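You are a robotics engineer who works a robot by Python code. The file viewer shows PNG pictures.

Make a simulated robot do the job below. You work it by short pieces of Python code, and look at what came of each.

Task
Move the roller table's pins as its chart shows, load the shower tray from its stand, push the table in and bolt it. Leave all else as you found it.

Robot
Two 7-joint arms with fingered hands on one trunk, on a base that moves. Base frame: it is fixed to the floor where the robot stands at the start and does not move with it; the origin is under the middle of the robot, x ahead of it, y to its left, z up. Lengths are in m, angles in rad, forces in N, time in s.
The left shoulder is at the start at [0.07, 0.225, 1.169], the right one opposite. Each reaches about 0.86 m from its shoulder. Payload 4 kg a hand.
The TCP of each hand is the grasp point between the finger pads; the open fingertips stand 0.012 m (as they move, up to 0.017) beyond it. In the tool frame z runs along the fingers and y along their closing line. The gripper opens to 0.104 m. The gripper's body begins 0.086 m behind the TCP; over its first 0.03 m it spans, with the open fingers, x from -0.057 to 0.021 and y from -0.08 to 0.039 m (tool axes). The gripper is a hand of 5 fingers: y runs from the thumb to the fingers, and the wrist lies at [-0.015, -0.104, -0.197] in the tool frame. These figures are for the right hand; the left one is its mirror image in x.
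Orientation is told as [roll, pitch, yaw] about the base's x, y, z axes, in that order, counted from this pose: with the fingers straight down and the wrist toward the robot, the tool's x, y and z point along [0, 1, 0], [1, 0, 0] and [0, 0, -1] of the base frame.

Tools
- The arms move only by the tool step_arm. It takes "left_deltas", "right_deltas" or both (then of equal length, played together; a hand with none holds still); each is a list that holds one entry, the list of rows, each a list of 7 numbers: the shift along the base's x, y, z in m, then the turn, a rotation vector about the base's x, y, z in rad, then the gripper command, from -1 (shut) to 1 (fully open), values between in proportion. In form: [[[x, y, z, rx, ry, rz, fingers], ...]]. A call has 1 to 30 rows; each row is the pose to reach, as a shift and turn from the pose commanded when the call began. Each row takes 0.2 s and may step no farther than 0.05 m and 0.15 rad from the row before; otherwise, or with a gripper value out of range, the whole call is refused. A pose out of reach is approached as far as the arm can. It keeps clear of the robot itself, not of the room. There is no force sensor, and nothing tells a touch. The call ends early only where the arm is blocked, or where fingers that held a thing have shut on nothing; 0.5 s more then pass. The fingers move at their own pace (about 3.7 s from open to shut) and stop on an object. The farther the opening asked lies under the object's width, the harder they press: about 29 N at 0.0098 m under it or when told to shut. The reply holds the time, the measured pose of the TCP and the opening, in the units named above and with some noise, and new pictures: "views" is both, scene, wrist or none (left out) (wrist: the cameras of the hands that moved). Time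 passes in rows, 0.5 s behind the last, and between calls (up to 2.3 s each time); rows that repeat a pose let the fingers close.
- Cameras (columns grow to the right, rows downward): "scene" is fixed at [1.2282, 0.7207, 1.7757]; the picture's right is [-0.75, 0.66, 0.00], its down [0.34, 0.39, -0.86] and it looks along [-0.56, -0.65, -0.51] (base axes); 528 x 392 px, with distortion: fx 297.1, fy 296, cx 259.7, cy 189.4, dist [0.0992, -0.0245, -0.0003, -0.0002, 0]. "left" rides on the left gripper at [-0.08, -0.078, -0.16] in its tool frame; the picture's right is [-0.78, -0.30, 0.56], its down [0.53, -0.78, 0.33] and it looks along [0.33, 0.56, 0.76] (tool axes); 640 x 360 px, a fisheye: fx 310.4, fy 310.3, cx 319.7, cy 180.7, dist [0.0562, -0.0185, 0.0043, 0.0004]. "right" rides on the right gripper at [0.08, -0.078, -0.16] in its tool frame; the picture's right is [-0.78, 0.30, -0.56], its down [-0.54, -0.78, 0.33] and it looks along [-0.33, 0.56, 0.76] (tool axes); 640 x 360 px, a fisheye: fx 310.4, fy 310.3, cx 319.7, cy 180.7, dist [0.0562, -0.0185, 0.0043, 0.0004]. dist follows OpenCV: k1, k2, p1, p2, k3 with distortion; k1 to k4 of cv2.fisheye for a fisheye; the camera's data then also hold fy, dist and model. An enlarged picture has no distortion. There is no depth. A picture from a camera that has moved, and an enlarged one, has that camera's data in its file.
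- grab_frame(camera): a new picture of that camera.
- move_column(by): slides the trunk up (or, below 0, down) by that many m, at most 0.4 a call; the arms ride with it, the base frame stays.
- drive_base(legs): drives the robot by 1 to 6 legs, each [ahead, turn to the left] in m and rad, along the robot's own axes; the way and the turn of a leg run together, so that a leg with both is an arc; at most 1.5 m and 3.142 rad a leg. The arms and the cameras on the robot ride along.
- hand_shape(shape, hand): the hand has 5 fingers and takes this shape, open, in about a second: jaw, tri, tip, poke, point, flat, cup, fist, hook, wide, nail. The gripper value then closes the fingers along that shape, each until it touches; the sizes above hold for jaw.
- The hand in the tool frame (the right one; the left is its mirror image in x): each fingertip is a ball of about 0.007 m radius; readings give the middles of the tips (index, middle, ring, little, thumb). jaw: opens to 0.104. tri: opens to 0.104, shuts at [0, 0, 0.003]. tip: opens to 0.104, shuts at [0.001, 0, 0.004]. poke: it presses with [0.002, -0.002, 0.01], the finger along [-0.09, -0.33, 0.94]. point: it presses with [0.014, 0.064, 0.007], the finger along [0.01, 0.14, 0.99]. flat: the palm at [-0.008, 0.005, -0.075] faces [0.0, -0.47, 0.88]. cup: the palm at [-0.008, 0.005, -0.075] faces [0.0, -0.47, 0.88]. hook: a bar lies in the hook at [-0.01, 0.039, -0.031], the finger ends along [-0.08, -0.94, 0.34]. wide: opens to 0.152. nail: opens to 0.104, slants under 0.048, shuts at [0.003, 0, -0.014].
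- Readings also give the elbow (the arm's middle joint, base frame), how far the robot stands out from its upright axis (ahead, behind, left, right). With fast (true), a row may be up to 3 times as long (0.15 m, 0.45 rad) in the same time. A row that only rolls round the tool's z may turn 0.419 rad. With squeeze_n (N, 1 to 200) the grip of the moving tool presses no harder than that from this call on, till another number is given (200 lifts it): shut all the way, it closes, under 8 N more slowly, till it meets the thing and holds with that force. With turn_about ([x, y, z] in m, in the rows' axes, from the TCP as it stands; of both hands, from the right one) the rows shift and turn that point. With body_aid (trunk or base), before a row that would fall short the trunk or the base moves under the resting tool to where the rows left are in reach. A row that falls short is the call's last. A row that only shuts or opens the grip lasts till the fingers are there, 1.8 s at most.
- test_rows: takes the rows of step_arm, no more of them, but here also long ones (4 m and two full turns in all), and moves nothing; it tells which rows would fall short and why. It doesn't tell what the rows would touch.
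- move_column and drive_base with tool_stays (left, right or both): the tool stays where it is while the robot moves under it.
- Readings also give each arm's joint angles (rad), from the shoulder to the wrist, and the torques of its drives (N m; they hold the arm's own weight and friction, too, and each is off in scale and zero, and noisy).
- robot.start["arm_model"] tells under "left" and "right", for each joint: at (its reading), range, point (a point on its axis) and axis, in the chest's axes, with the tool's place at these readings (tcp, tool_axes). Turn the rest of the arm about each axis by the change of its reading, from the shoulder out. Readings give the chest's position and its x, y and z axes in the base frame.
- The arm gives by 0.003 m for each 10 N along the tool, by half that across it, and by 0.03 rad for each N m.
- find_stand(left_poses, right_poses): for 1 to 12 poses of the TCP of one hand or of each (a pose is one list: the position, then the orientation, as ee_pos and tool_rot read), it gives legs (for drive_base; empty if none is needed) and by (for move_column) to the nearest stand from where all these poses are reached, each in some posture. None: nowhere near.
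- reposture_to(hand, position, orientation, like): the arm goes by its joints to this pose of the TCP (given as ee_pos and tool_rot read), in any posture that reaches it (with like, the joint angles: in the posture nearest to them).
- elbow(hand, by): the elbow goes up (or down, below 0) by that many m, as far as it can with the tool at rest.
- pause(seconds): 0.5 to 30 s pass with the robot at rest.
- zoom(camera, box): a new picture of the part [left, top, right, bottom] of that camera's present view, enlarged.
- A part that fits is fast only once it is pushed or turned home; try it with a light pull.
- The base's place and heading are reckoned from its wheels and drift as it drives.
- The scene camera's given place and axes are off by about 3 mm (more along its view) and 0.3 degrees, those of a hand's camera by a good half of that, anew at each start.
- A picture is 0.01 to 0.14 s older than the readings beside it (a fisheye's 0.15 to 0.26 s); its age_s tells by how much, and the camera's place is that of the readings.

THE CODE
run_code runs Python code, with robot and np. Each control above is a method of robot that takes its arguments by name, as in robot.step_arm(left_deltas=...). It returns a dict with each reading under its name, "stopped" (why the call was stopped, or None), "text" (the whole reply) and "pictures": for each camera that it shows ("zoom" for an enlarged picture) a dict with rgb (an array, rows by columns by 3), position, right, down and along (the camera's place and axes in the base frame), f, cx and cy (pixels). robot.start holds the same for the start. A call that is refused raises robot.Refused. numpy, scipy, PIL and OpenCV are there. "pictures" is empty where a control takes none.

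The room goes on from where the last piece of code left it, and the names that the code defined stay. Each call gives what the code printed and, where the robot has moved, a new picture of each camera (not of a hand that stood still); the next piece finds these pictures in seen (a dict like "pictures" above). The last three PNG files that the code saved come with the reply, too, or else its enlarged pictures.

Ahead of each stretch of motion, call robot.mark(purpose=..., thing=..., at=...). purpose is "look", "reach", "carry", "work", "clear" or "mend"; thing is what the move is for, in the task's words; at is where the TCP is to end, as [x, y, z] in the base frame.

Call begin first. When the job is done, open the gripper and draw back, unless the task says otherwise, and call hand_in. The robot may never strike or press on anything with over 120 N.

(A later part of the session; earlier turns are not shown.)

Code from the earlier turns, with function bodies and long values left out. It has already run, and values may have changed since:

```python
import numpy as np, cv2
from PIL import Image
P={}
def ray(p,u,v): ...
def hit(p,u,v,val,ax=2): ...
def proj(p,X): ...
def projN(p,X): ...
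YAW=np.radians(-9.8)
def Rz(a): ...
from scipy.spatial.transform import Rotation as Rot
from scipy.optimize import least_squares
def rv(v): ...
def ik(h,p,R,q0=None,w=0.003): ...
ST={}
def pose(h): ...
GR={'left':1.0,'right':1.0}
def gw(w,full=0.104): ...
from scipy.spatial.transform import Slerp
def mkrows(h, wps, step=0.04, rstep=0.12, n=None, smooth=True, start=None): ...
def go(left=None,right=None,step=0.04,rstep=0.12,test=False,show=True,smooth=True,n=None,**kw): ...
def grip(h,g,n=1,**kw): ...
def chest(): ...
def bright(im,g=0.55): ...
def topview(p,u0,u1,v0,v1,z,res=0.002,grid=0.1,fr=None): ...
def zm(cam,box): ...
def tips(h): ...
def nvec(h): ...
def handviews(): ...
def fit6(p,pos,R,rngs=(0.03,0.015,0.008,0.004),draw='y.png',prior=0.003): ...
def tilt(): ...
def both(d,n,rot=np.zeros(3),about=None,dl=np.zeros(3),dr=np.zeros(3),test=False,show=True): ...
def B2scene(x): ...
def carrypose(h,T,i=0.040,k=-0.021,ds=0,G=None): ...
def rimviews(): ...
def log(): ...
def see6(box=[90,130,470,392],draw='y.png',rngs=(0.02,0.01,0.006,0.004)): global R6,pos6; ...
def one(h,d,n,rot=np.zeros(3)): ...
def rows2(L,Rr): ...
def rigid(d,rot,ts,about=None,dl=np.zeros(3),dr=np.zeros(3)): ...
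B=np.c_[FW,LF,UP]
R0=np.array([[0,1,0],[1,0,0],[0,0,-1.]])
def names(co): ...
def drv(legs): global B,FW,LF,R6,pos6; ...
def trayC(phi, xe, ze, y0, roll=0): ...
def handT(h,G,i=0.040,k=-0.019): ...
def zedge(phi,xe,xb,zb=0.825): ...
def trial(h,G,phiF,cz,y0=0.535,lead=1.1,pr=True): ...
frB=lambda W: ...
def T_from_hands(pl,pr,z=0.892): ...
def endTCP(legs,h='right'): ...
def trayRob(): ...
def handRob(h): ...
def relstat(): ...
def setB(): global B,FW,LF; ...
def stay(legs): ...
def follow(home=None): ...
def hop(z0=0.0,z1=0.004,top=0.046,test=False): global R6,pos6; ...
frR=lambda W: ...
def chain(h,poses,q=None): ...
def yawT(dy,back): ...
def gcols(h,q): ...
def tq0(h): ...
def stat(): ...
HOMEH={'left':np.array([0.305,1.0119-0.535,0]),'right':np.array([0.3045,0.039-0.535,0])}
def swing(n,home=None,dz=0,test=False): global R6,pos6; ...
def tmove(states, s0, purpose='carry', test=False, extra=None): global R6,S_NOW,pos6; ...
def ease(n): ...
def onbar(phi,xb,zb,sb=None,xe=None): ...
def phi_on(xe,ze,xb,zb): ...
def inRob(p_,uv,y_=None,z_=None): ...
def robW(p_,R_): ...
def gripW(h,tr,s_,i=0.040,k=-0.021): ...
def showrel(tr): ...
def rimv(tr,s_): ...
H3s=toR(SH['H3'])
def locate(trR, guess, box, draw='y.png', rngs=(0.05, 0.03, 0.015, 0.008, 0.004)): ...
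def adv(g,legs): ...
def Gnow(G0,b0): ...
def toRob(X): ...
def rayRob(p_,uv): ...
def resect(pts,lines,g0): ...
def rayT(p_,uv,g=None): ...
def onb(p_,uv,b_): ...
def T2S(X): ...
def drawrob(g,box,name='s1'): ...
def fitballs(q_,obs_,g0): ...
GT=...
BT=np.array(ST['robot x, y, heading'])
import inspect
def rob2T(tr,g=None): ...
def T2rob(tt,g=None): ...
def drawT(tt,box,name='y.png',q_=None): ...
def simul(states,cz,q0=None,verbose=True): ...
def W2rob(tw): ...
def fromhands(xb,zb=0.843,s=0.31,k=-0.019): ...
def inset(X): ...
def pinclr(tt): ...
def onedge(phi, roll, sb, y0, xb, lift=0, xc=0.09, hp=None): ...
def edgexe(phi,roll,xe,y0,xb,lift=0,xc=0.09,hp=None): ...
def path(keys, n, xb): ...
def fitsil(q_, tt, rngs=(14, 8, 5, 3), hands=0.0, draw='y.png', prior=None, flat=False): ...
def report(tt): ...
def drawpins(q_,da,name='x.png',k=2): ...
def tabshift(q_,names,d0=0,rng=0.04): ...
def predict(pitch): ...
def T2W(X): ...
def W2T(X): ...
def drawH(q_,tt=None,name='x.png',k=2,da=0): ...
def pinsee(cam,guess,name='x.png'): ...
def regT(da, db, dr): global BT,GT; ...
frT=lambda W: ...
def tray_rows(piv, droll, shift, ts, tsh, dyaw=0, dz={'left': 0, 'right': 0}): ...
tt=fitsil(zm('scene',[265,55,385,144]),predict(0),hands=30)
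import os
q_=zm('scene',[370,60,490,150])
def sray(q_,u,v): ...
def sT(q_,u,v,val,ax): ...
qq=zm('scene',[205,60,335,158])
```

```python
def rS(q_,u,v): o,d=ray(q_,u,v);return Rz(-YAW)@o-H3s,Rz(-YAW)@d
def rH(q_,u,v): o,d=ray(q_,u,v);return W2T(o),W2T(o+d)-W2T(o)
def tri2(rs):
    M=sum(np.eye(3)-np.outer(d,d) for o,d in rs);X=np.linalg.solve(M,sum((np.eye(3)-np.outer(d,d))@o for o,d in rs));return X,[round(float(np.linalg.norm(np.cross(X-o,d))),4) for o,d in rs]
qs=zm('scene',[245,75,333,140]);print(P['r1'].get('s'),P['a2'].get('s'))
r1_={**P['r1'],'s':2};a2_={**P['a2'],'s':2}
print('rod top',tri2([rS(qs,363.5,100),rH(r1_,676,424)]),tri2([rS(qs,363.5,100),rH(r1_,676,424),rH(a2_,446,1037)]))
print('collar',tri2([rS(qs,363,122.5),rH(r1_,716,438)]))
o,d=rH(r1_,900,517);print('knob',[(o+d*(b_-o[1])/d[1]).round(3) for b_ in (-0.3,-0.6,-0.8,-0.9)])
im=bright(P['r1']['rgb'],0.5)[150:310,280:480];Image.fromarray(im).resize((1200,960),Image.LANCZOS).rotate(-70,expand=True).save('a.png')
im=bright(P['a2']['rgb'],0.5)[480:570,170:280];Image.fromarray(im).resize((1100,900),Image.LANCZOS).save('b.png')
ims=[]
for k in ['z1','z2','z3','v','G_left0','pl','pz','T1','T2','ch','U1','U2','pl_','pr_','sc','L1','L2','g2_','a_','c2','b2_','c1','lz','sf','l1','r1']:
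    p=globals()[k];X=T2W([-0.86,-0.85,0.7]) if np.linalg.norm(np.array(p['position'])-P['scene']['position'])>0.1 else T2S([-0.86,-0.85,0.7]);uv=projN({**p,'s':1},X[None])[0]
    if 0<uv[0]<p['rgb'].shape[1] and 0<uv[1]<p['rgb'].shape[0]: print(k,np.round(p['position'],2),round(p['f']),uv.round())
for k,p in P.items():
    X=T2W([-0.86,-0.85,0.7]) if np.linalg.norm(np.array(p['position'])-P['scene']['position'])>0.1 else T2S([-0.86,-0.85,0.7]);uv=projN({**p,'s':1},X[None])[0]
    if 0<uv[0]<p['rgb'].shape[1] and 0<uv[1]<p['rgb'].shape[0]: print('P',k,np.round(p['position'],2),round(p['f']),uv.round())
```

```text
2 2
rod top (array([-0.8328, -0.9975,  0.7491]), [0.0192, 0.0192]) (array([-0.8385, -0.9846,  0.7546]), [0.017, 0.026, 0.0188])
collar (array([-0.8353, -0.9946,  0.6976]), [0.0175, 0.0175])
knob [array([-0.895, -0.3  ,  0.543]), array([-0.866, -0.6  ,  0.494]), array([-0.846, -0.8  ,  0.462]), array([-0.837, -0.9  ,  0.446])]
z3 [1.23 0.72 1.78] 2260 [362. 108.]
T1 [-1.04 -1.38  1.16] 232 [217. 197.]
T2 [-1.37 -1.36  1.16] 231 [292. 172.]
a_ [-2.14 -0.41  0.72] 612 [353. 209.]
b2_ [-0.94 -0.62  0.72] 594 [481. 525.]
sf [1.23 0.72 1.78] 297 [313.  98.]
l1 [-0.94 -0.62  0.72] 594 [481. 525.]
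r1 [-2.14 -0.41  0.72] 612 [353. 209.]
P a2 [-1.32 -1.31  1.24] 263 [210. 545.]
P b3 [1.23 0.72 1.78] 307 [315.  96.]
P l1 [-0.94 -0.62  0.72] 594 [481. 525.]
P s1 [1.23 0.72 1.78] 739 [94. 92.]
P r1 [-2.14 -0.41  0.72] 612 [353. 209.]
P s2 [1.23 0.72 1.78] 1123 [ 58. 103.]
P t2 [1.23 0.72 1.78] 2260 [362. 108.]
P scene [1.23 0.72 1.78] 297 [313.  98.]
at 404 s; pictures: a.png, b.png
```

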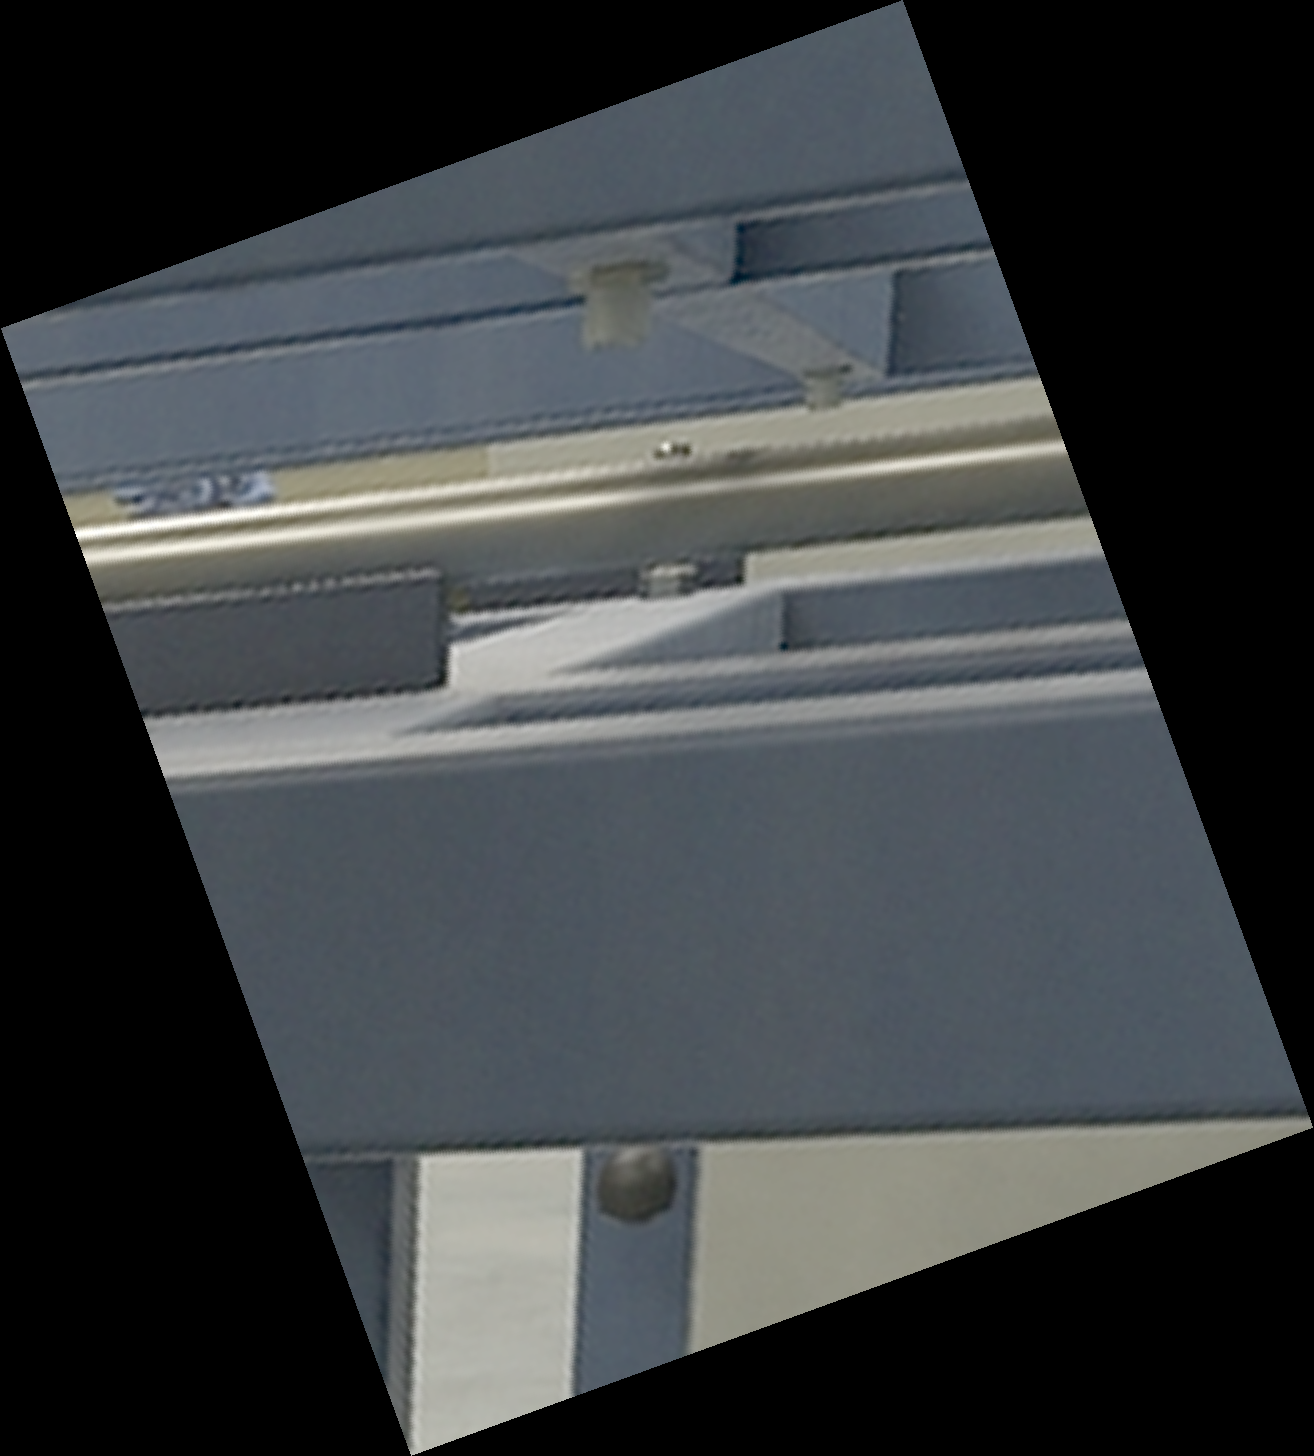

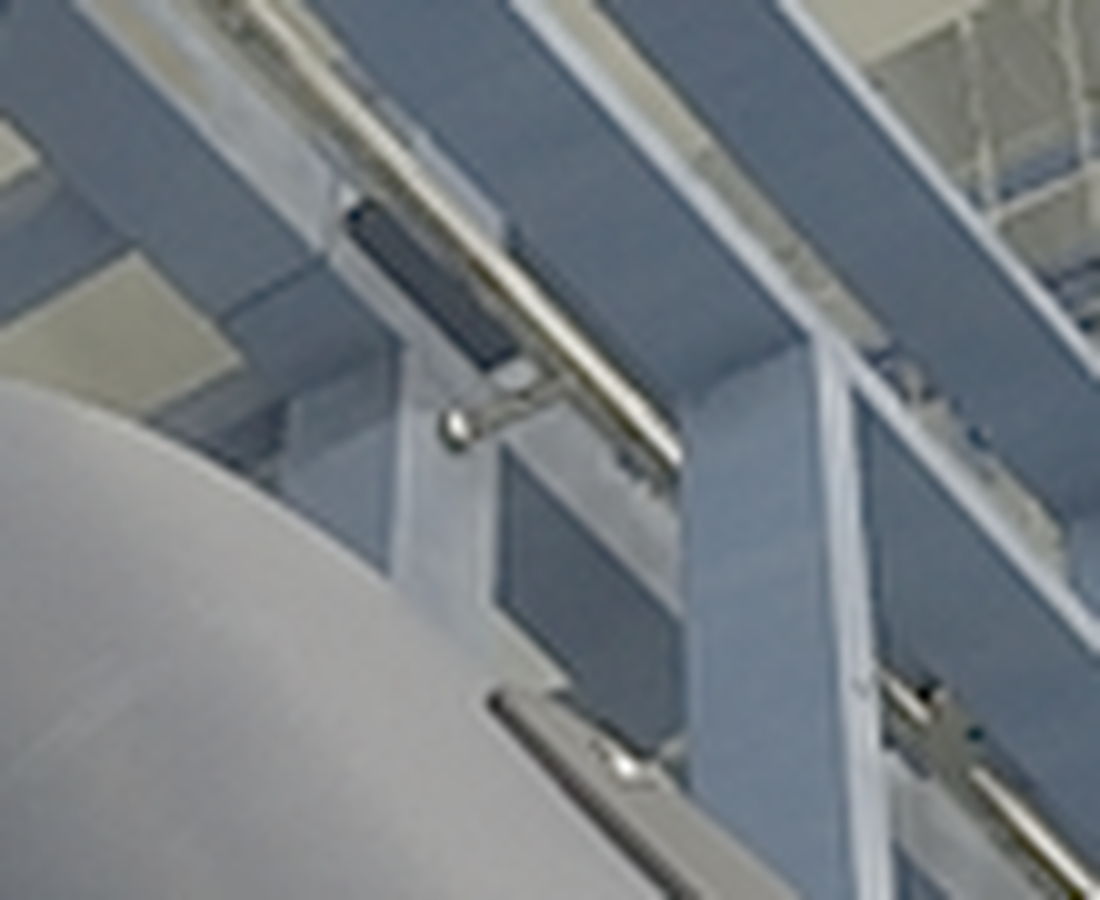

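```python
qq=zm('scene',[205,60,335,158]);qq2={**qq,'s':2}
for n,s_,a_1 in [('console front far',(385,117),(441,760)),('front near',(535,165),(437,840)),('back near',(755,35),(613,915))]:
    print(n,tri2([rS(qq2,*s_),rH(a2_,*a_1)]))
for n,uv in [('far front leg',(130,772)),('far leg1',(695,645)),('far leg2',(762,627)),('far leg3',(880,552))]: print(n,sT(qq2,*uv,0.008,2))
print('far handle end',sT(qq2,72,147,1.03,2),sT(qq2,72,147,0.44,0),'near',sT(qq2,555,337,0.44,0),'far front corner',sT(qq2,74,264,0.843,2))
qf=zm('scene',[60,40,460,330])
a=topview(qf,-1.8,2.2,-3.0,1.6,0,res=0.004,grid=0.5,fr=T2S);Image.fromarray(bright(a,0.7)).save('a.png')
```

```text
console front far (array([-0.7959, -2.4744,  0.7838]), [0.0094, 0.0094])
front near (array([-0.8145, -1.8885,  0.7666]), [0.0001, 0.0001])
back near (array([-1.399 , -1.9131,  0.9846]), [0.0188, 0.0188])
far front leg [ 0.5062 -1.1291  0.008 ]
far leg1 [-0.6933 -1.1004  0.008 ]
far leg2 [-0.8649 -1.1092  0.008 ]
far leg3 [-1.3528 -1.3294  0.008 ]
far handle end [ 0.478  -1.2447  1.03  ] [ 0.44   -1.3349  1.0119] near [0.44   0.0764 1.0231] far front corner [ 0.4754 -1.279   0.843 ]
at 404 s; pictures: a.png
```

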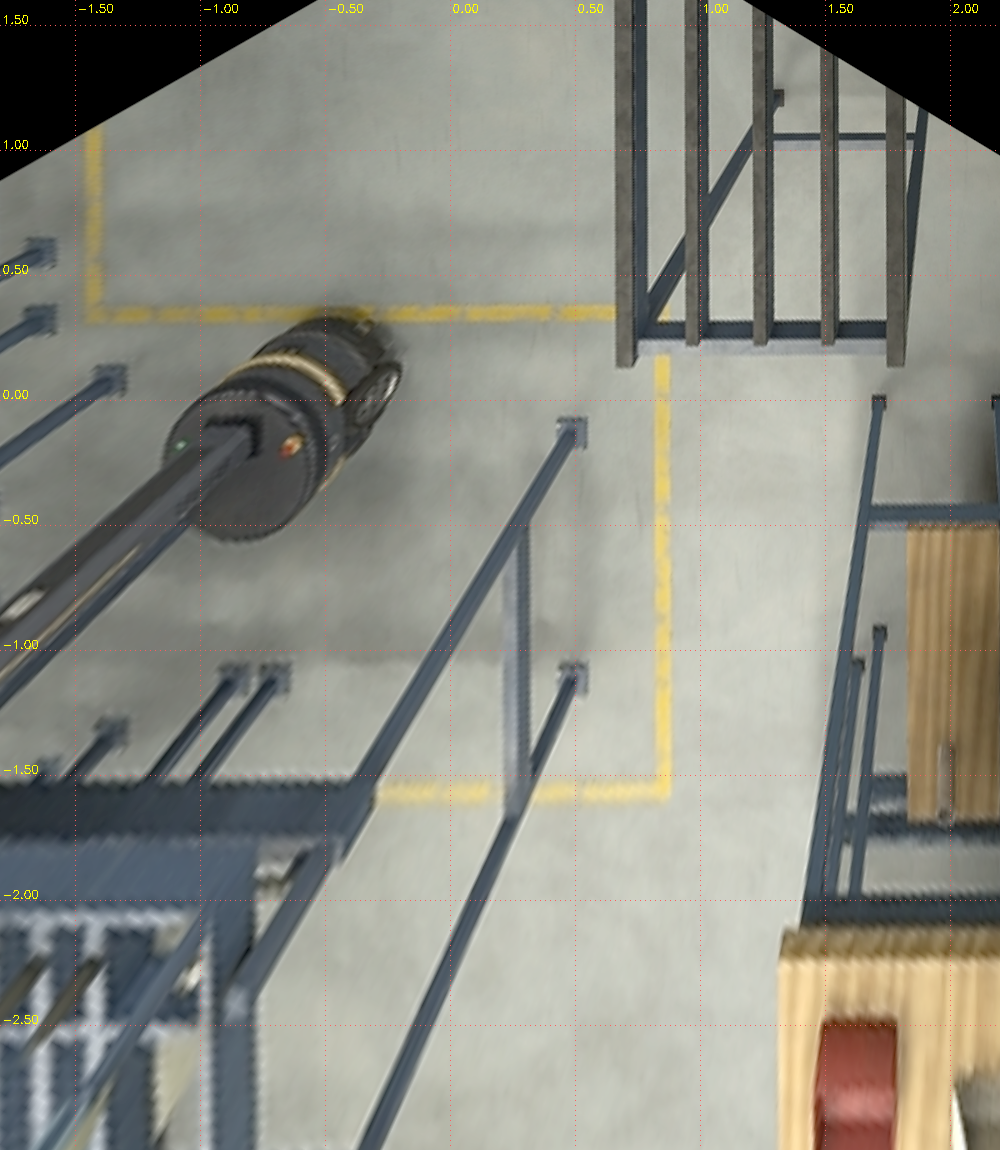

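```python
print(R0)
Rp=lambda d:rv(np.array([0,-np.radians(d),0]))@R0
W_={}
for h,sg,end in [('left',1,[0.46,0.26,1.07]),('right',-1,[0.50,-0.32,1.15])]:
    p_,R_=handRob(h);Rm_=Slerp([0,1],Rot.from_matrix([R_,Rp(45)]))
    W_[h]=[(*robW(p_+[-0.005,sg*0.026,0.004],R_),None),(*robW(p_+[-0.01,sg*0.046,0.022],R_),None),(*robW(p_+[-0.005,sg*0.046,0.09],R_),None),(*robW(p_+[0.02,sg*0.01,0.145],Rm_(0.2).as_matrix()),None),(*robW(np.array(end),Rp(45)),1.0)]
r=go(left=W_['left'],right=W_['right'],test=True,step=0.025,n=22)
for h in GR:
    q=np.array(ST[h+'_joint angles']);c,Cx=chest()
    for w in W_[h]:
        q,e_,pts=ik(h,Cx.T@(w[0]-c),Cx.T@w[1],q);print(h,q.round(2),round(e_,4),(pts[3]+[0,0,c[2]]).round(2))
    print(np.array(mkrows(h,W_[h],0.025,0.12,22))[:8,:3]@B)
```

```text
[[ 0.  1.  0.]
 [ 1.  0.  0.]
 [ 0.  0. -1.]]
22 left hand would fall short: row 15, 16, 17, 18, 19, 20 (row 15: joint 4 at its end (1 is at the shoulder); short by 0.008 m and 0.122 rad; another posture of the arm reaches the last pose; with body_aid the robot looks for a place from which the rows are in reach)
left fingertips at the last pose, as now bent (base frame): [[-1.511, -1.699, 1.107], [-1.494, -1.702, 1.107], [-1.478, -1.703, 1.111], [-1.46, -1.694, 1.127], [-1.493, -1.623, 1.03]]
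right fingertips at the last pose, as now bent (base frame): [[-2.077, -1.645, 1.186], [-2.094, -1.642, 1.185], [-2.11, -1.637, 1.189], [-2.123, -1.622, 1.205], [-2.07, -1.566, 1.108]]
left [-0.36  0.67  0.38  2.    0.96 -1.42  1.84] 0.0 [-0.    0.44  1.06]
left [-0.38  0.7   0.46  2.    1.02 -1.46  1.81] 0.0 [-0.    0.44  1.07]
left [-0.32  0.79  0.54  2.09  1.13 -1.6   1.92] 0.0 [0.01 0.47 1.08]
left [-0.23  0.93  0.4   2.3   0.94 -1.57  1.9 ] 0.0 [0.04 0.49 1.11]
left [-0.32  0.92 -0.23  2.46 -0.52 -0.84  1.24] 0.003 [0.02 0.48 1.1 ]
[[-0.0026  0.0133  0.0021]
 [-0.0076  0.0362  0.0136]
 [-0.009   0.0459  0.0364]
 [-0.007   0.046   0.0637]
 [-0.004   0.044   0.0891]
 [ 0.0028  0.0347  0.1073]
 [ 0.0104  0.0238  0.1239]
 [ 0.0177  0.0131  0.1396]]
right [ 0.05  0.96  0.43  0.93  1.22 -1.44  1.05] 0.0 [ 0.1  -0.5   1.12]
right [ 0.1   1.01  0.42  0.85  1.23 -1.47  1.  ] 0.0 [ 0.1  -0.51  1.14]
right [ 0.07  1.08  0.49  0.98  1.26 -1.59  1.11] 0.0 [ 0.1  -0.52  1.16]
right [-0.1   1.01  0.68  1.42  1.13 -1.51  1.05] 0.0 [ 0.07 -0.51  1.14]
right [-0.2   0.76  0.23  2.43  0.25 -0.83  0.6 ] 0.0001 [ 0.04 -0.45  1.07]
[[-0.0025 -0.0133  0.0021]
 [-0.0075 -0.0362  0.0137]
 [-0.0088 -0.0459  0.0365]
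 [-0.0068 -0.046   0.0638]
 [-0.0038 -0.0439  0.0891]
 [ 0.003  -0.0346  0.1073]
 [ 0.0105 -0.0237  0.124 ]
 [ 0.0179 -0.0121  0.14  ]]
at 404 s; pictures: scene
```

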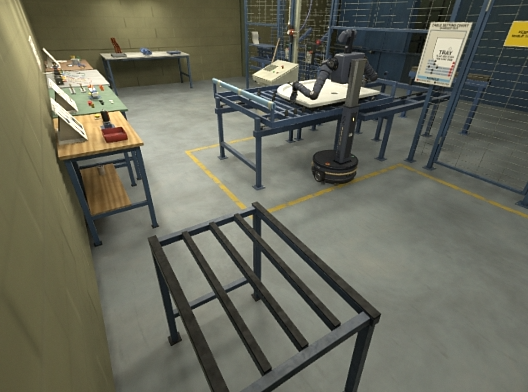

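```python
W_={}
for h,sg,end,pt in [('left',1,[0.55,0.24,1.06],20),('right',-1,[0.55,-0.32,1.14],40)]:
    p_,R_=handRob(h);Rm_=Slerp([0,1],Rot.from_matrix([R_,Rp(pt)]))
    W_[h]=[(*robW(p_+[-0.005,sg*0.026,0.004],R_),None),(*robW(p_+[-0.008,sg*0.046,0.022],R_),None),(*robW(p_+[0.01,sg*0.046,0.09],R_),None),(*robW(p_+[0.06,sg*0.01,0.135],Rm_(0.2).as_matrix()),None),(*robW(np.array(end),Rp(pt)),1.0)]
r=go(left=W_['left'],right=W_['right'],test=True,step=0.025,n=23)
if 'every row' in r['text']:
    robot.mark(purpose="clear",thing="shower tray",at=[float(x) for x in W_['right'][-1][0]])
    go(left=W_['left'],right=W_['right'],step=0.025,n=23);log()
    print([toRob(ST[h+'_elbow']) for h in GR],ST['stands out'])
    tt=fitsil(zm('scene',[265,55,385,144]),tt,flat=True);report(tt);print(tabshift(zm('scene',[245,75,333,140]),['H1','H2','H3']))
```

```text
23 every row is in reach
left fingertips at the last pose, as now bent (base frame): [[-1.548, -1.796, 1.077], [-1.531, -1.799, 1.077], [-1.515, -1.801, 1.081], [-1.499, -1.799, 1.1], [-1.525, -1.695, 1.039]]
right fingertips at the last pose, as now bent (base frame): [[-2.086, -1.698, 1.172], [-2.103, -1.694, 1.172], [-2.119, -1.689, 1.175], [-2.132, -1.676, 1.193], [-2.078, -1.612, 1.101]]
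t 409.5 stopped None base [-1.676, -1.1644, -1.741] chest [-1.6736, -1.1637, 1.3024]
left [-1.5335, -1.7464, 1.0616] [-0.004, -0.355, -1.734] w 0.1008 elbow [-1.2339, -1.4334, 1.1237] q [0.518, 0.906, -0.639, 2.192, 0.302, -1.243, 0.932] tq [7.01, 3.9, 6.97, 2.78, -0.81, 1.09, 0.13]
right [-2.0854, -1.6539, 1.1404] [0.002, -0.699, -1.744] w 0.1008 elbow [-2.1714, -1.1792, 1.1057] q [0.054, 0.932, -0.024, 2.269, 0.257, -0.885, 0.754] tq [6.59, 14.23, 4.63, 3.72, -0.79, 1.19, -0.01]
[array([0.1902, 0.4813, 1.1237]), array([ 0.0985, -0.4857,  1.1057])] [0.619, 0.27, 0.556, 0.571]
n 132 res 0.13 corner [-1.0835  0.0633  0.9349] yaw -0.0036 roll 0.0001 pitch -0.0002 hands [array([ 0.8979, -0.4553,  0.1267]), array([ 0.3383, -0.4555,  0.2055])]
floor right edge [array([-0.9938, -0.027 ,  0.8429]), array([-0.9953, -0.437 ,  0.8428]), array([-0.9961, -0.657 ,  0.8428]), array([-0.9967, -0.841 ,  0.8428])]
{'H4': (-0.01, 0.044), 'H5': (-0.01, 0.045), 'R5c2': (-0.01, 0.05)}
{'H1': (-0.002, 0.88), 'H2': (-0.0029, 0.87), 'H3': (-0.0041, 0.95)}
at 410 s; pictures: scene, right, left, y.png
```

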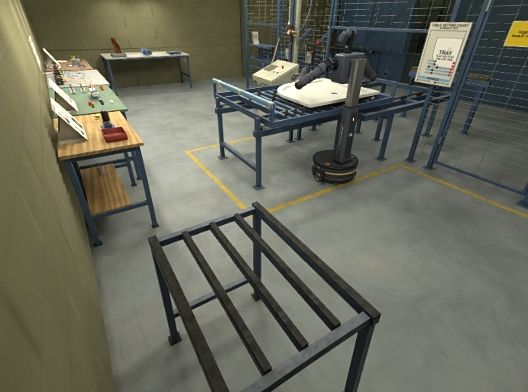

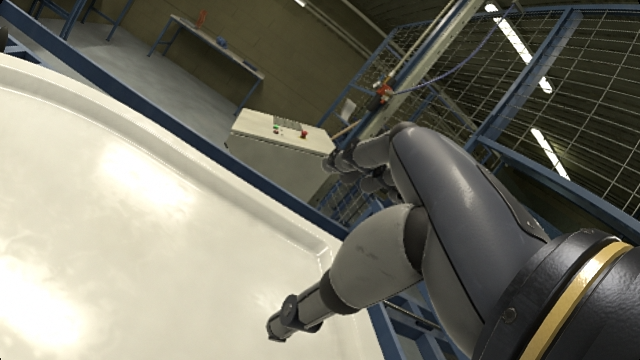

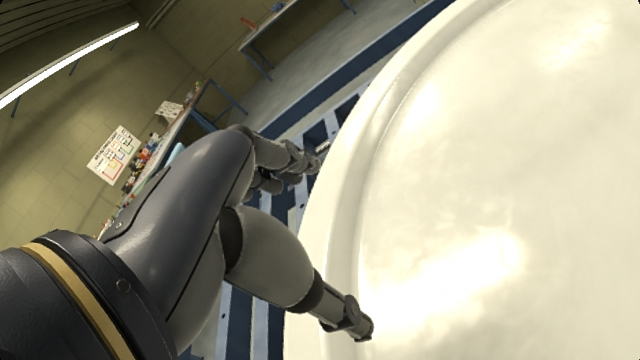

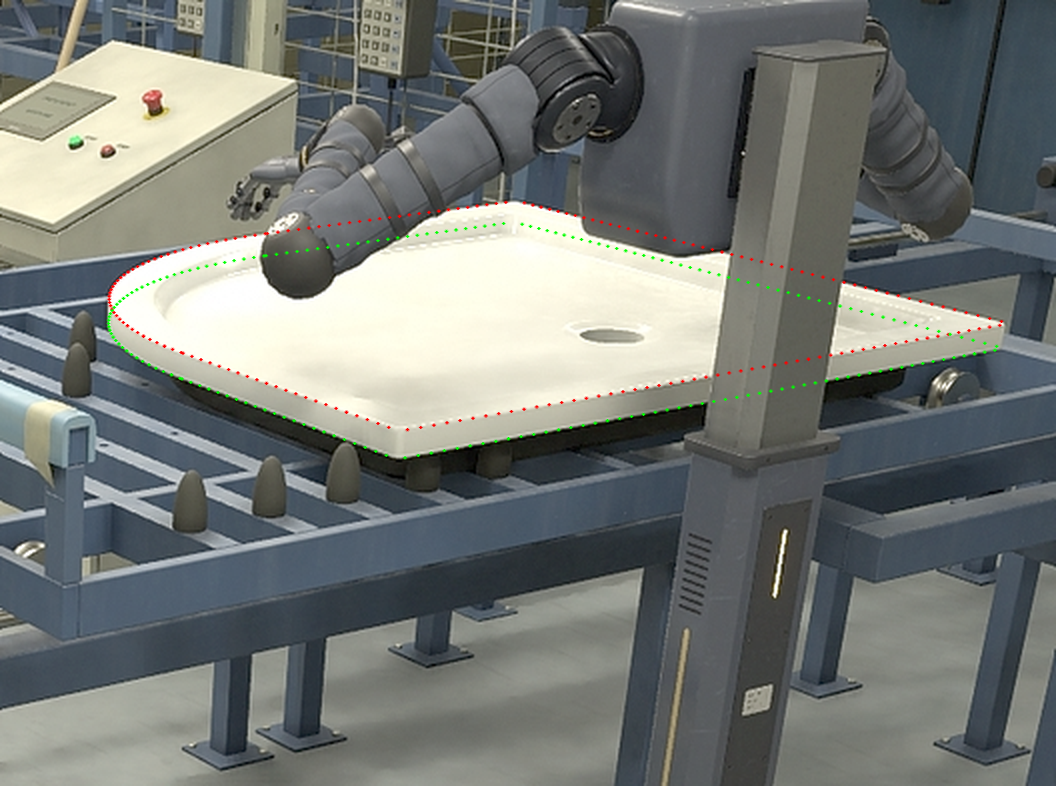

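```python
qb=zm('scene',[20,40,190,166]);Image.fromarray(bright(qb['rgb'],0.8)).resize((1056,786),Image.LANCZOS).save('a.png')
Image.fromarray(bright(topview(qb,0.2,2.5,-3.2,0.3,0.9,res=0.003,grid=0.2,fr=T2S),0.8)).save('b.png')
Image.fromarray(bright(zm('left',[70,60,230,220])['rgb'],0.7)).resize((1000,1000),Image.LANCZOS).save('c.png')
qf2={**P['scene'],'s':2};print(sT(qf2,287,288,0.05,1),sT(qf2,310,452,0,2))
```

```text
[1.6679 0.05   0.8493] [ 1.7148 -0.0069  0.    ]
at 410 s; pictures: a.png, b.png, c.png
```

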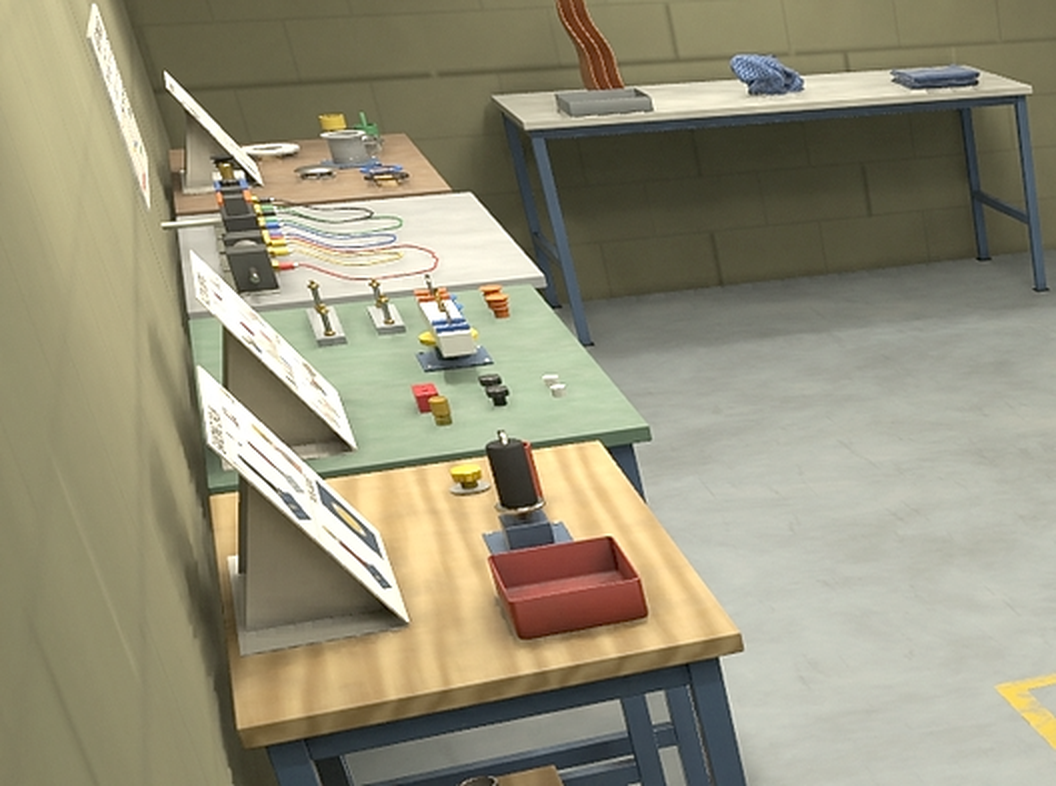

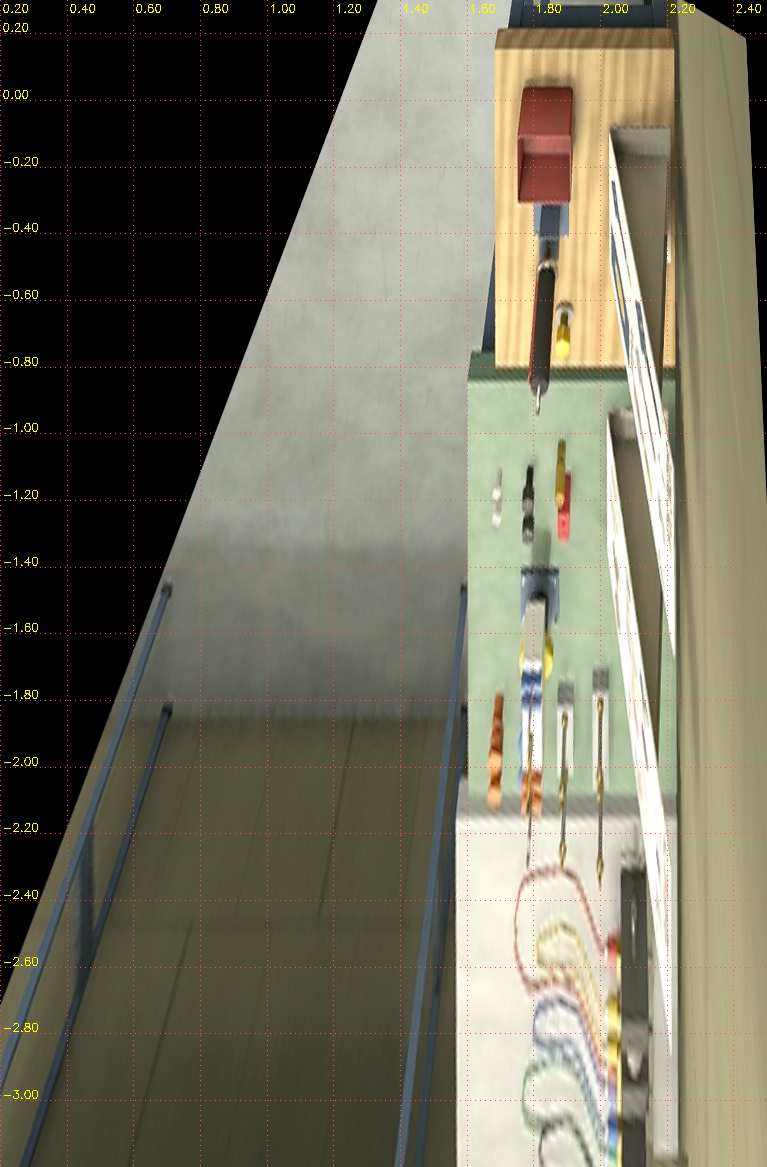

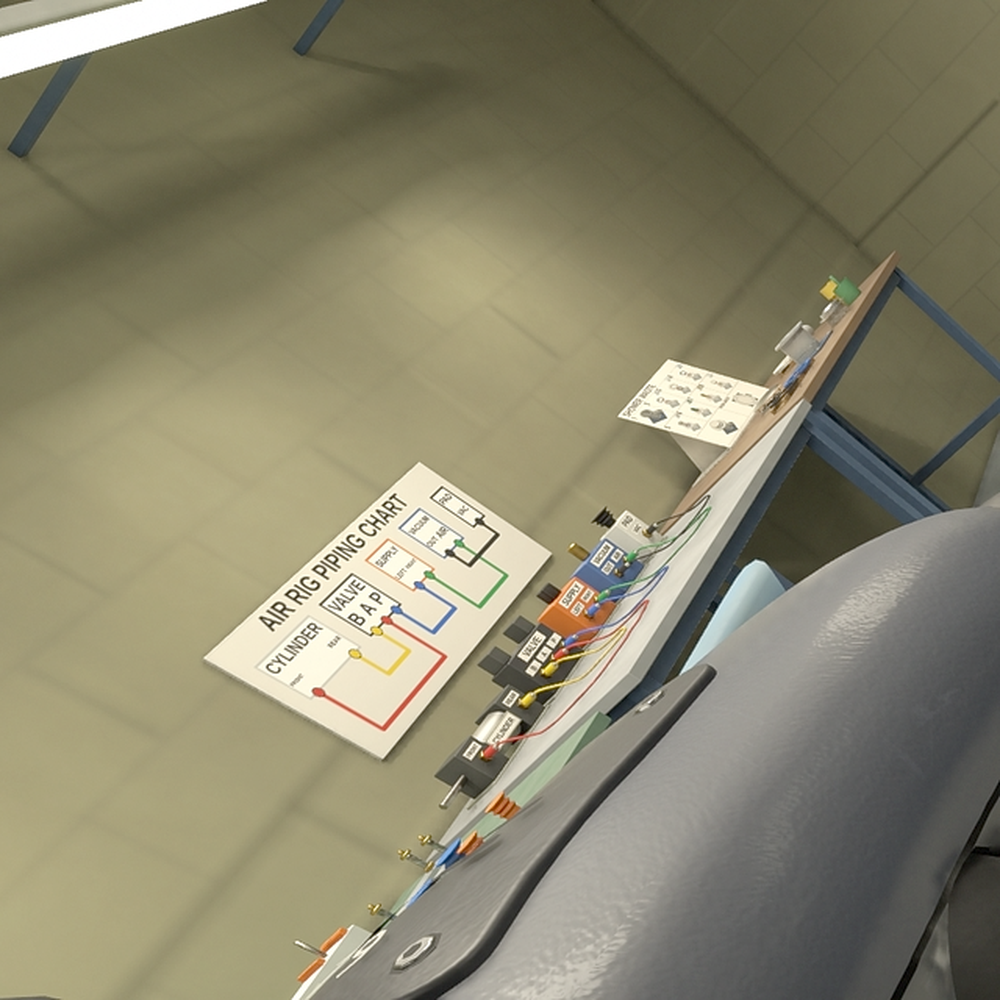

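```python
g=Gnow(GT,BT);t1=0.27-g[2]
legs=[[-0.22,0],[-0.10,t1],[1.0,0],[0.49*(0.27+np.pi/2),-(0.27+np.pi/2)],[1.3,0]]
for i in range(5): print(adv(g,legs[:i+1]))
robot.mark(purpose="reach",thing="roller table's handle",at=endTCP(legs))
drv(legs);g=Gnow(GT,BT);print(g)
u_,v_=proj(P['scene'],T2S([g[0],g[1],0.8]));drawrob(g,[u_-90,v_-70,u_+90,v_+70])
```

```text
[-0.4206  0.3759 -1.5782]
[-0.4891  0.4285  0.27  ]
[0.4746 0.6952 0.27  ]
[ 1.0953  0.223  -1.5708]
[ 1.0953 -1.077  -1.5708]
t 430.7 stopped None base [-0.2428, -2.6006, -1.642] chest [-0.2422, -2.6008, 1.3008]
left [-0.0457, -3.1658, 1.0597] [-0.007, -0.353, -1.638] w 0.1009 elbow [0.2193, -2.8205, 1.1247] q [0.515, 0.908, -0.635, 2.194, 0.305, -1.243, 0.932] tq [7.12, 3.76, 6.67, 2.61, -0.8, 0.97, 0.11]
right [-0.6042, -3.129, 1.1399] [-0.001, -0.7, -1.644] w 0.1007 elbow [-0.7329, -2.6696, 1.104] q [0.056, 0.927, -0.024, 2.271, 0.253, -0.887, 0.752] tq [6.57, 14.56, 4.35, 4.0, -0.73, 1.09, -0.03]
tilt (0.0009, 0.0) col [-0.796, 0.144] hands in chest [array([ 0.5501,  0.2355, -0.2406]), array([ 0.5524, -0.3242, -0.1604])]
wrench [array([ 1.9,  1.4,  0.1, -0.4,  0.5, -0.7]), array([-4. , -2.2,  0.8,  0.1, -0.1,  0.6])]
dt 21.2 moved 2.029 turn 0.099
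['cut short: leg 4']
[0.0573, 0.0595, 0.0587, 0.0551, -0.0598]
[0.0567, 0.0586, 0.0602, 0.0546, -0.0593]
[ 1.2249 -1.0289 -1.4792]
at 431 s; pictures: scene, right, left, s1.png
```

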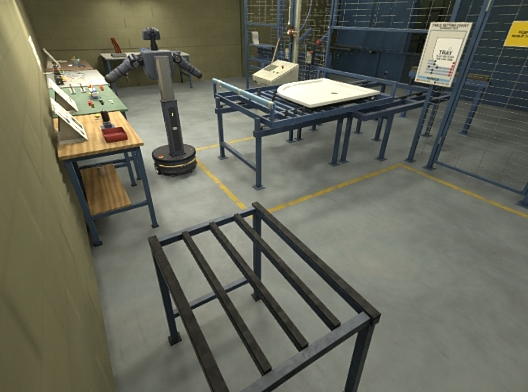

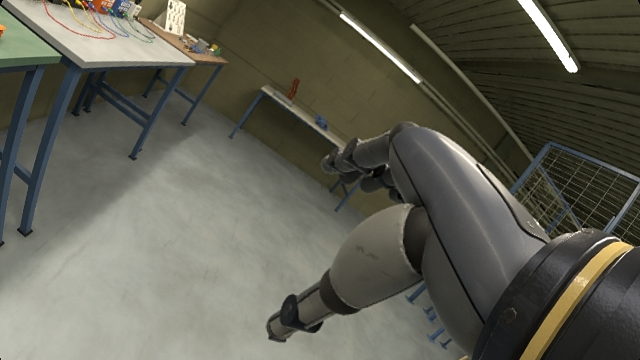

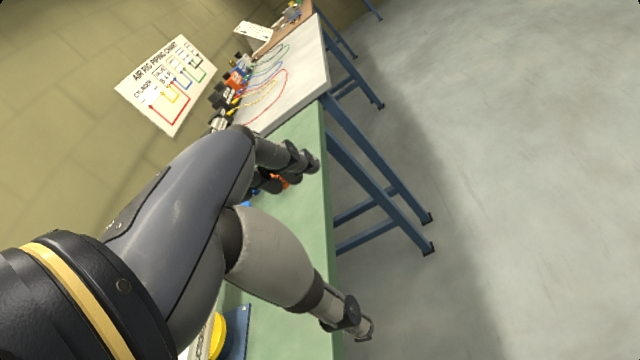

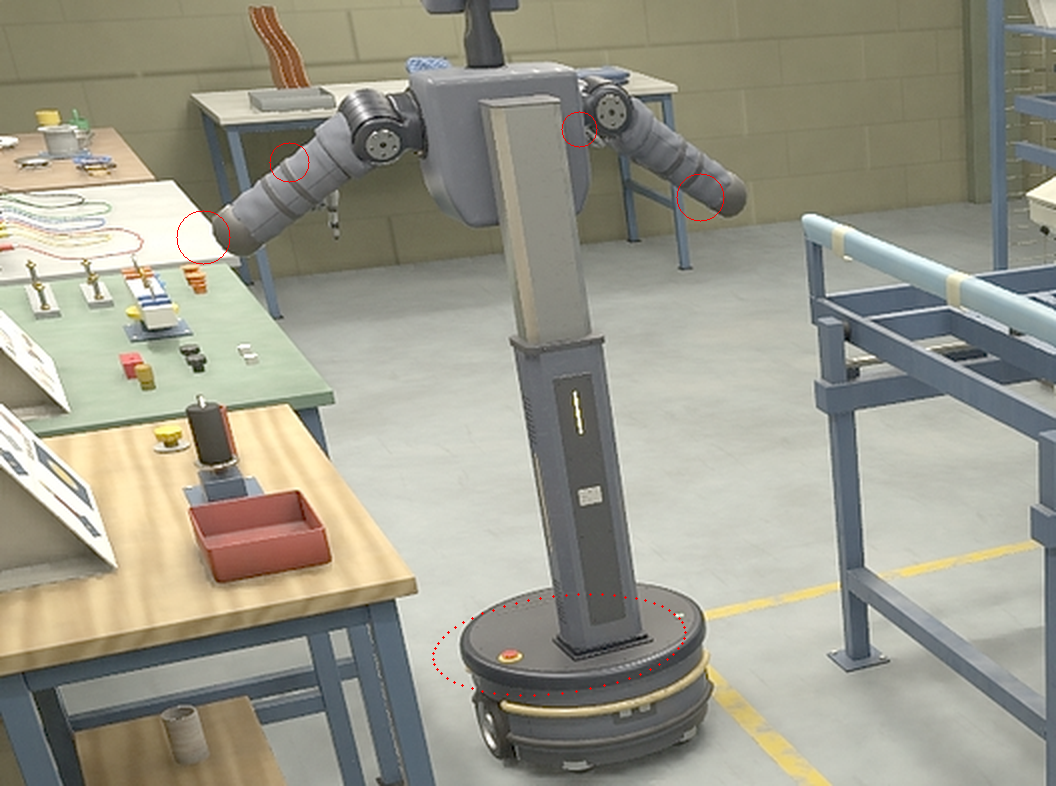

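```python
print(ST['text'][-400:])
qs=P['s1'];print(qs.get('s'))
g1=fitballs(qs,[('left',3,(239,229)),('right',3,(724,194))],g)
P['left']=robot.grab_frame(camera='left')['pictures']['left'];P['right']=robot.grab_frame(camera='right')['pictures']['right']
a1_,b1_=[W2T(hit(P['left'],u_,v_,0.85)) for u_,v_ in [(317.5,103),(332,358)]];print('bench edge',a1_,b1_,np.arctan2(*(b1_-a1_)[:2]))
GT,BT=np.array(g1),np.array(ST['robot x, y, heading'])
drawrob(g1,[u_-90,v_-70,u_+90,v_+70])
Image.fromarray(bright(topview(P['left'],1.0,2.2,-3.6,-1.3,0.85,res=0.0025,grid=0.1,fr=T2W),0.7)).save('a.png')
```

```text
887, 0.752]
right_joint torques: [6.57, 14.56, 4.35, 4.0, -0.73, 1.09, -0.03]
right_elbow: [-0.7329, -2.6696, 1.104]
trunk travel left (down, up): [-0.796, 0.144]
robot x, y, heading: [-0.2428, -2.6006, -1.642]
stands out: [0.619, 0.27, 0.557, 0.57]
chest position: [-0.2422, -2.6008, 1.3008]
chest axes: [[-0.0699, -0.9976, -0.0009], [0.9976, -0.0699, 0.0], [-0.0001, -0.0009, 1.0]]
cut short: leg 4
2
a,b,dh [ 1.1593 -1.0665  0.0825] [-0.6  0.5  0.7 -1.5]
bench edge [ 1.6817 -2.2623  0.85  ] [ 1.663  -1.5559  0.85  ] -0.02650629881368032
at 431 s; pictures: s1.png, a.png
```

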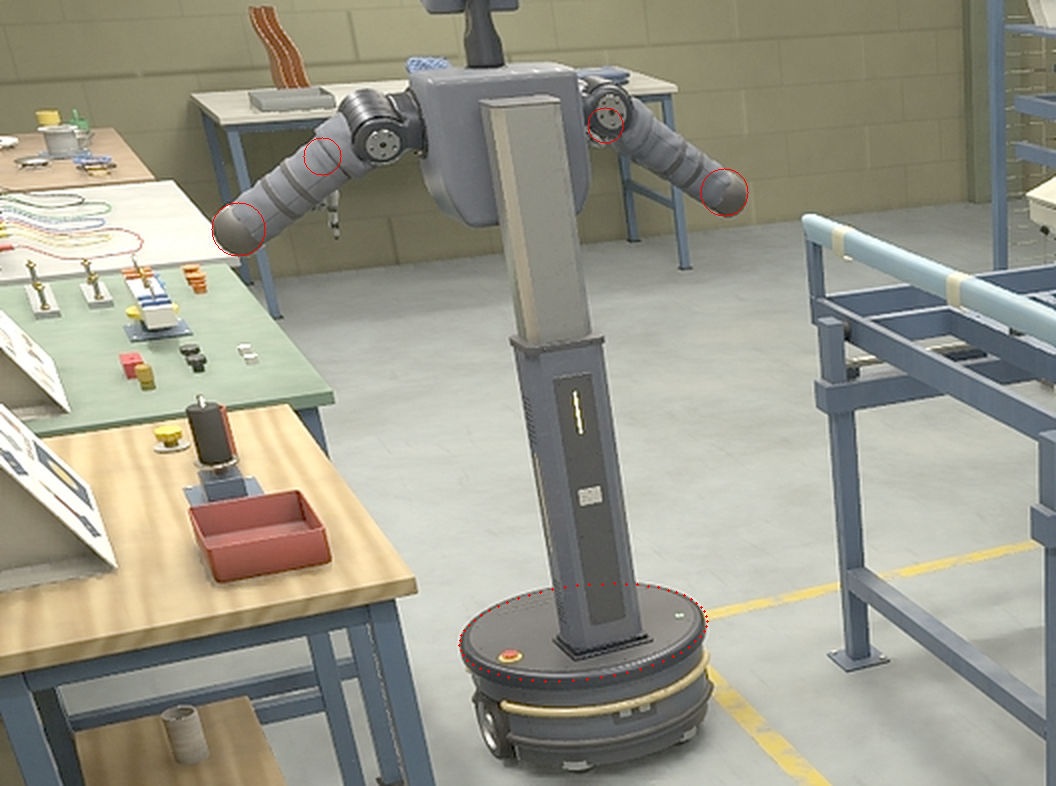

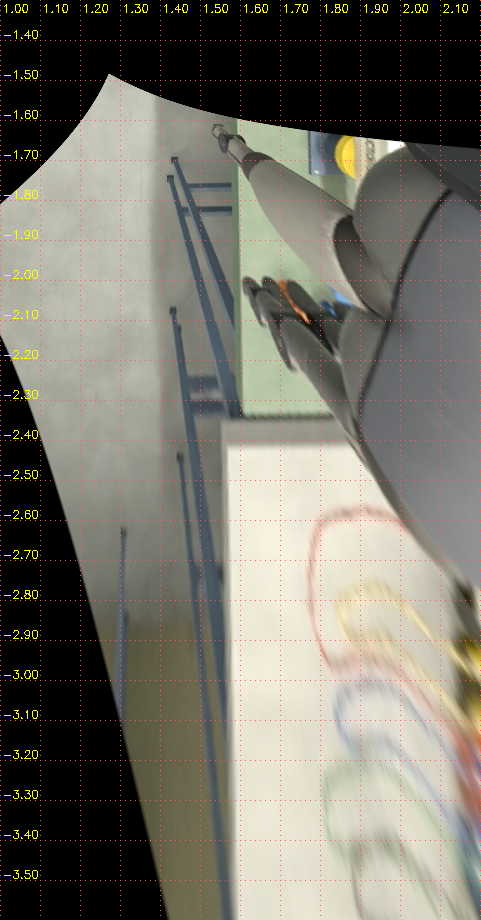

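```python
GT[2]-=0.018;g=Gnow(GT,BT);tg=np.array([1.02,-1.55,-np.pi])
mk_=lambda x:[[x[0],x[2]],[x[1],tg[2]-g[2]-x[2]]]
r=least_squares(lambda x:np.r_[(adv(g,mk_(x))-tg)[:2],0.01*(x[1]-0.17)],[0.3,0.2,-0.2]);legs=mk_(r.x);print(legs)
robot.mark(purpose="reach",thing="roller table's handle",at=endTCP(legs))
drv(legs);g=Gnow(GT,BT);print(g)
u_,v_=proj(P['scene'],T2S([g[0]-0.3,g[1],0.8]));drawrob(g,[u_-80,v_-60,u_+80,v_+60])
```

```text
[[np.float64(0.38400279139540766), np.float64(-0.2325048946732584)], [np.float64(0.17), np.float64(-1.4027743070763445)]]
t 437.0 stopped None base [-0.4471, -3.0641, 2.97] chest [-0.4504, -3.0634, 1.3006]
left [-1.0329, -3.2032, 1.0597] [-0.005, -0.356, 2.975] w 0.1009 elbow [-0.7173, -3.5008, 1.1235] q [0.513, 0.906, -0.635, 2.194, 0.304, -1.241, 0.932] tq [7.07, 3.78, 6.65, 2.54, -0.79, 0.95, 0.1]
right [-0.9396, -2.6519, 1.1395] [0.002, -0.702, 2.966] w 0.1007 elbow [-0.4659, -2.5678, 1.1034] q [0.054, 0.927, -0.024, 2.271, 0.251, -0.887, 0.752] tq [6.86, 14.19, 4.39, 3.75, -0.65, 1.12, -0.02]
tilt (0.0002, 0.0003) col [-0.796, 0.144] hands in chest [array([ 0.5502,  0.237 , -0.2409]), array([ 0.5523, -0.3221, -0.1609])]
wrench [array([ 2. ,  1.6, -0. , -0.4,  0.5, -0.7]), array([-2.1, -2. ,  0.9,  0.2,  0.1,  0.7])]
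dt 6.3 moved 0.5065 turn 4.612
[]
[0.0573, 0.0595, 0.0587, 0.0551, -0.0598]
[0.0567, 0.0586, 0.0602, 0.0546, -0.0593]
[ 1.0196 -1.5533 -3.1775]
at 437 s; pictures: scene, right, left, s1.png
```

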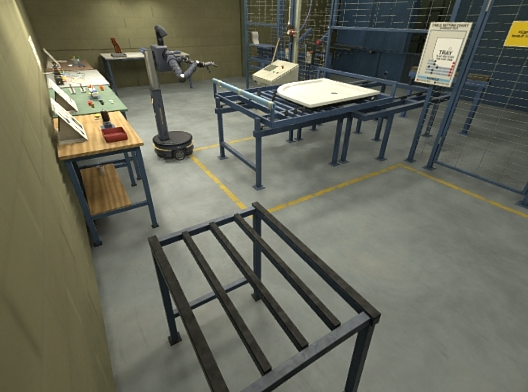

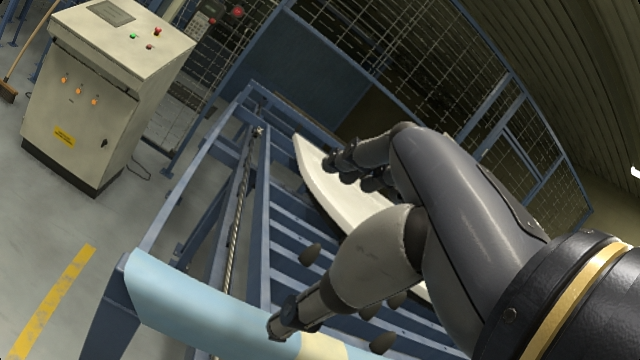

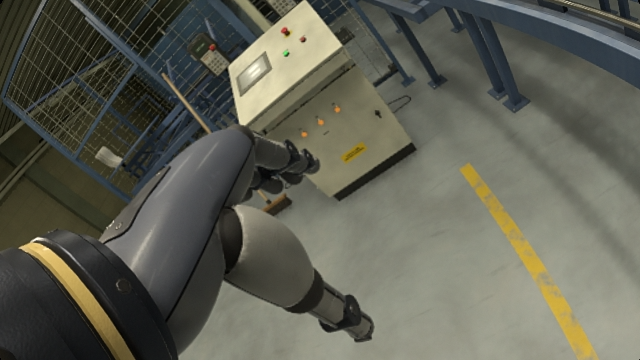

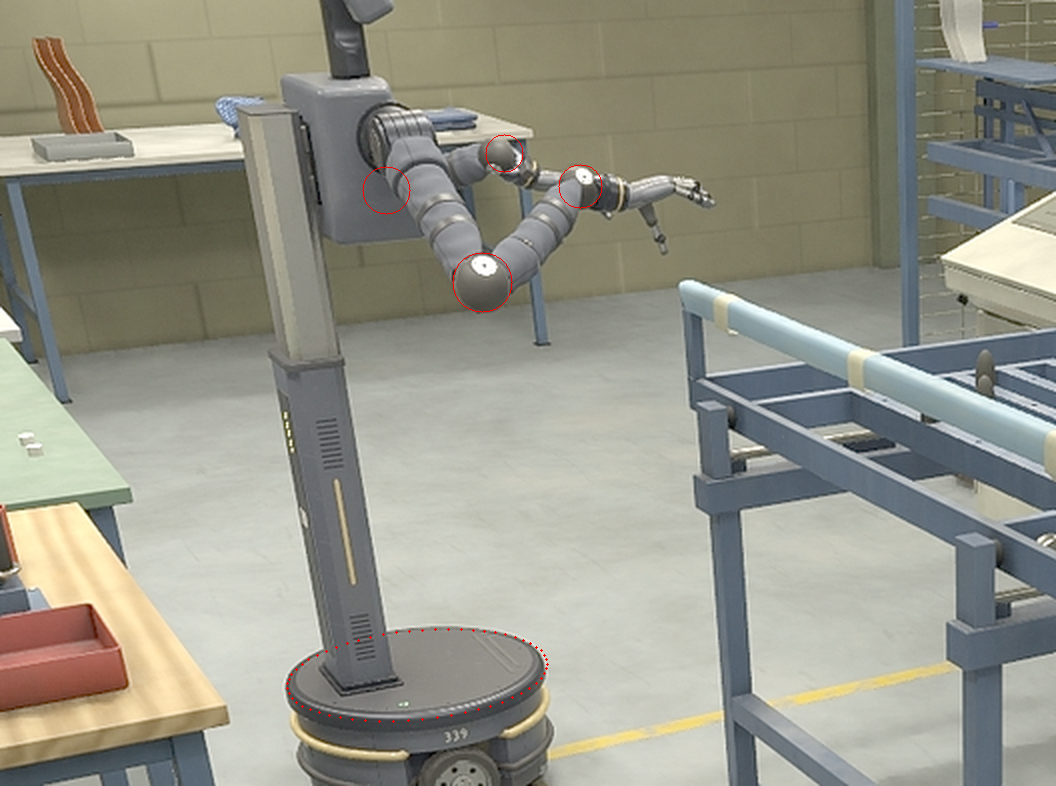

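```python
qr=zm('right',[90,70,400,360]);Image.fromarray(bright(topview(qr,-1.4,0.55,-1.45,-0.6,0.843,res=0.0015,grid=0.1,fr=T2W),0.6)).save('a.png')
a=zm('left',[420,20,540,140]);b=zm('right',[80,0,170,60]);c=zm('right',[160,100,280,220]);d=zm('left',[280,80,390,190])
Image.fromarray(np.vstack([np.hstack([bright(a['rgb'],0.5),bright(b['rgb'],0.7)]),np.hstack([bright(c['rgb'],0.5),bright(d['rgb'],0.6)])])).save('b.png')
Image.fromarray(bright(qr['rgb'],0.6)).resize((1280,1280),Image.LANCZOS).save('c.png');print(W2T(qr['position']))
```

```text
[ 0.6367 -1.2977  1.2109]
at 437 s; pictures: a.png, b.png, c.png
```

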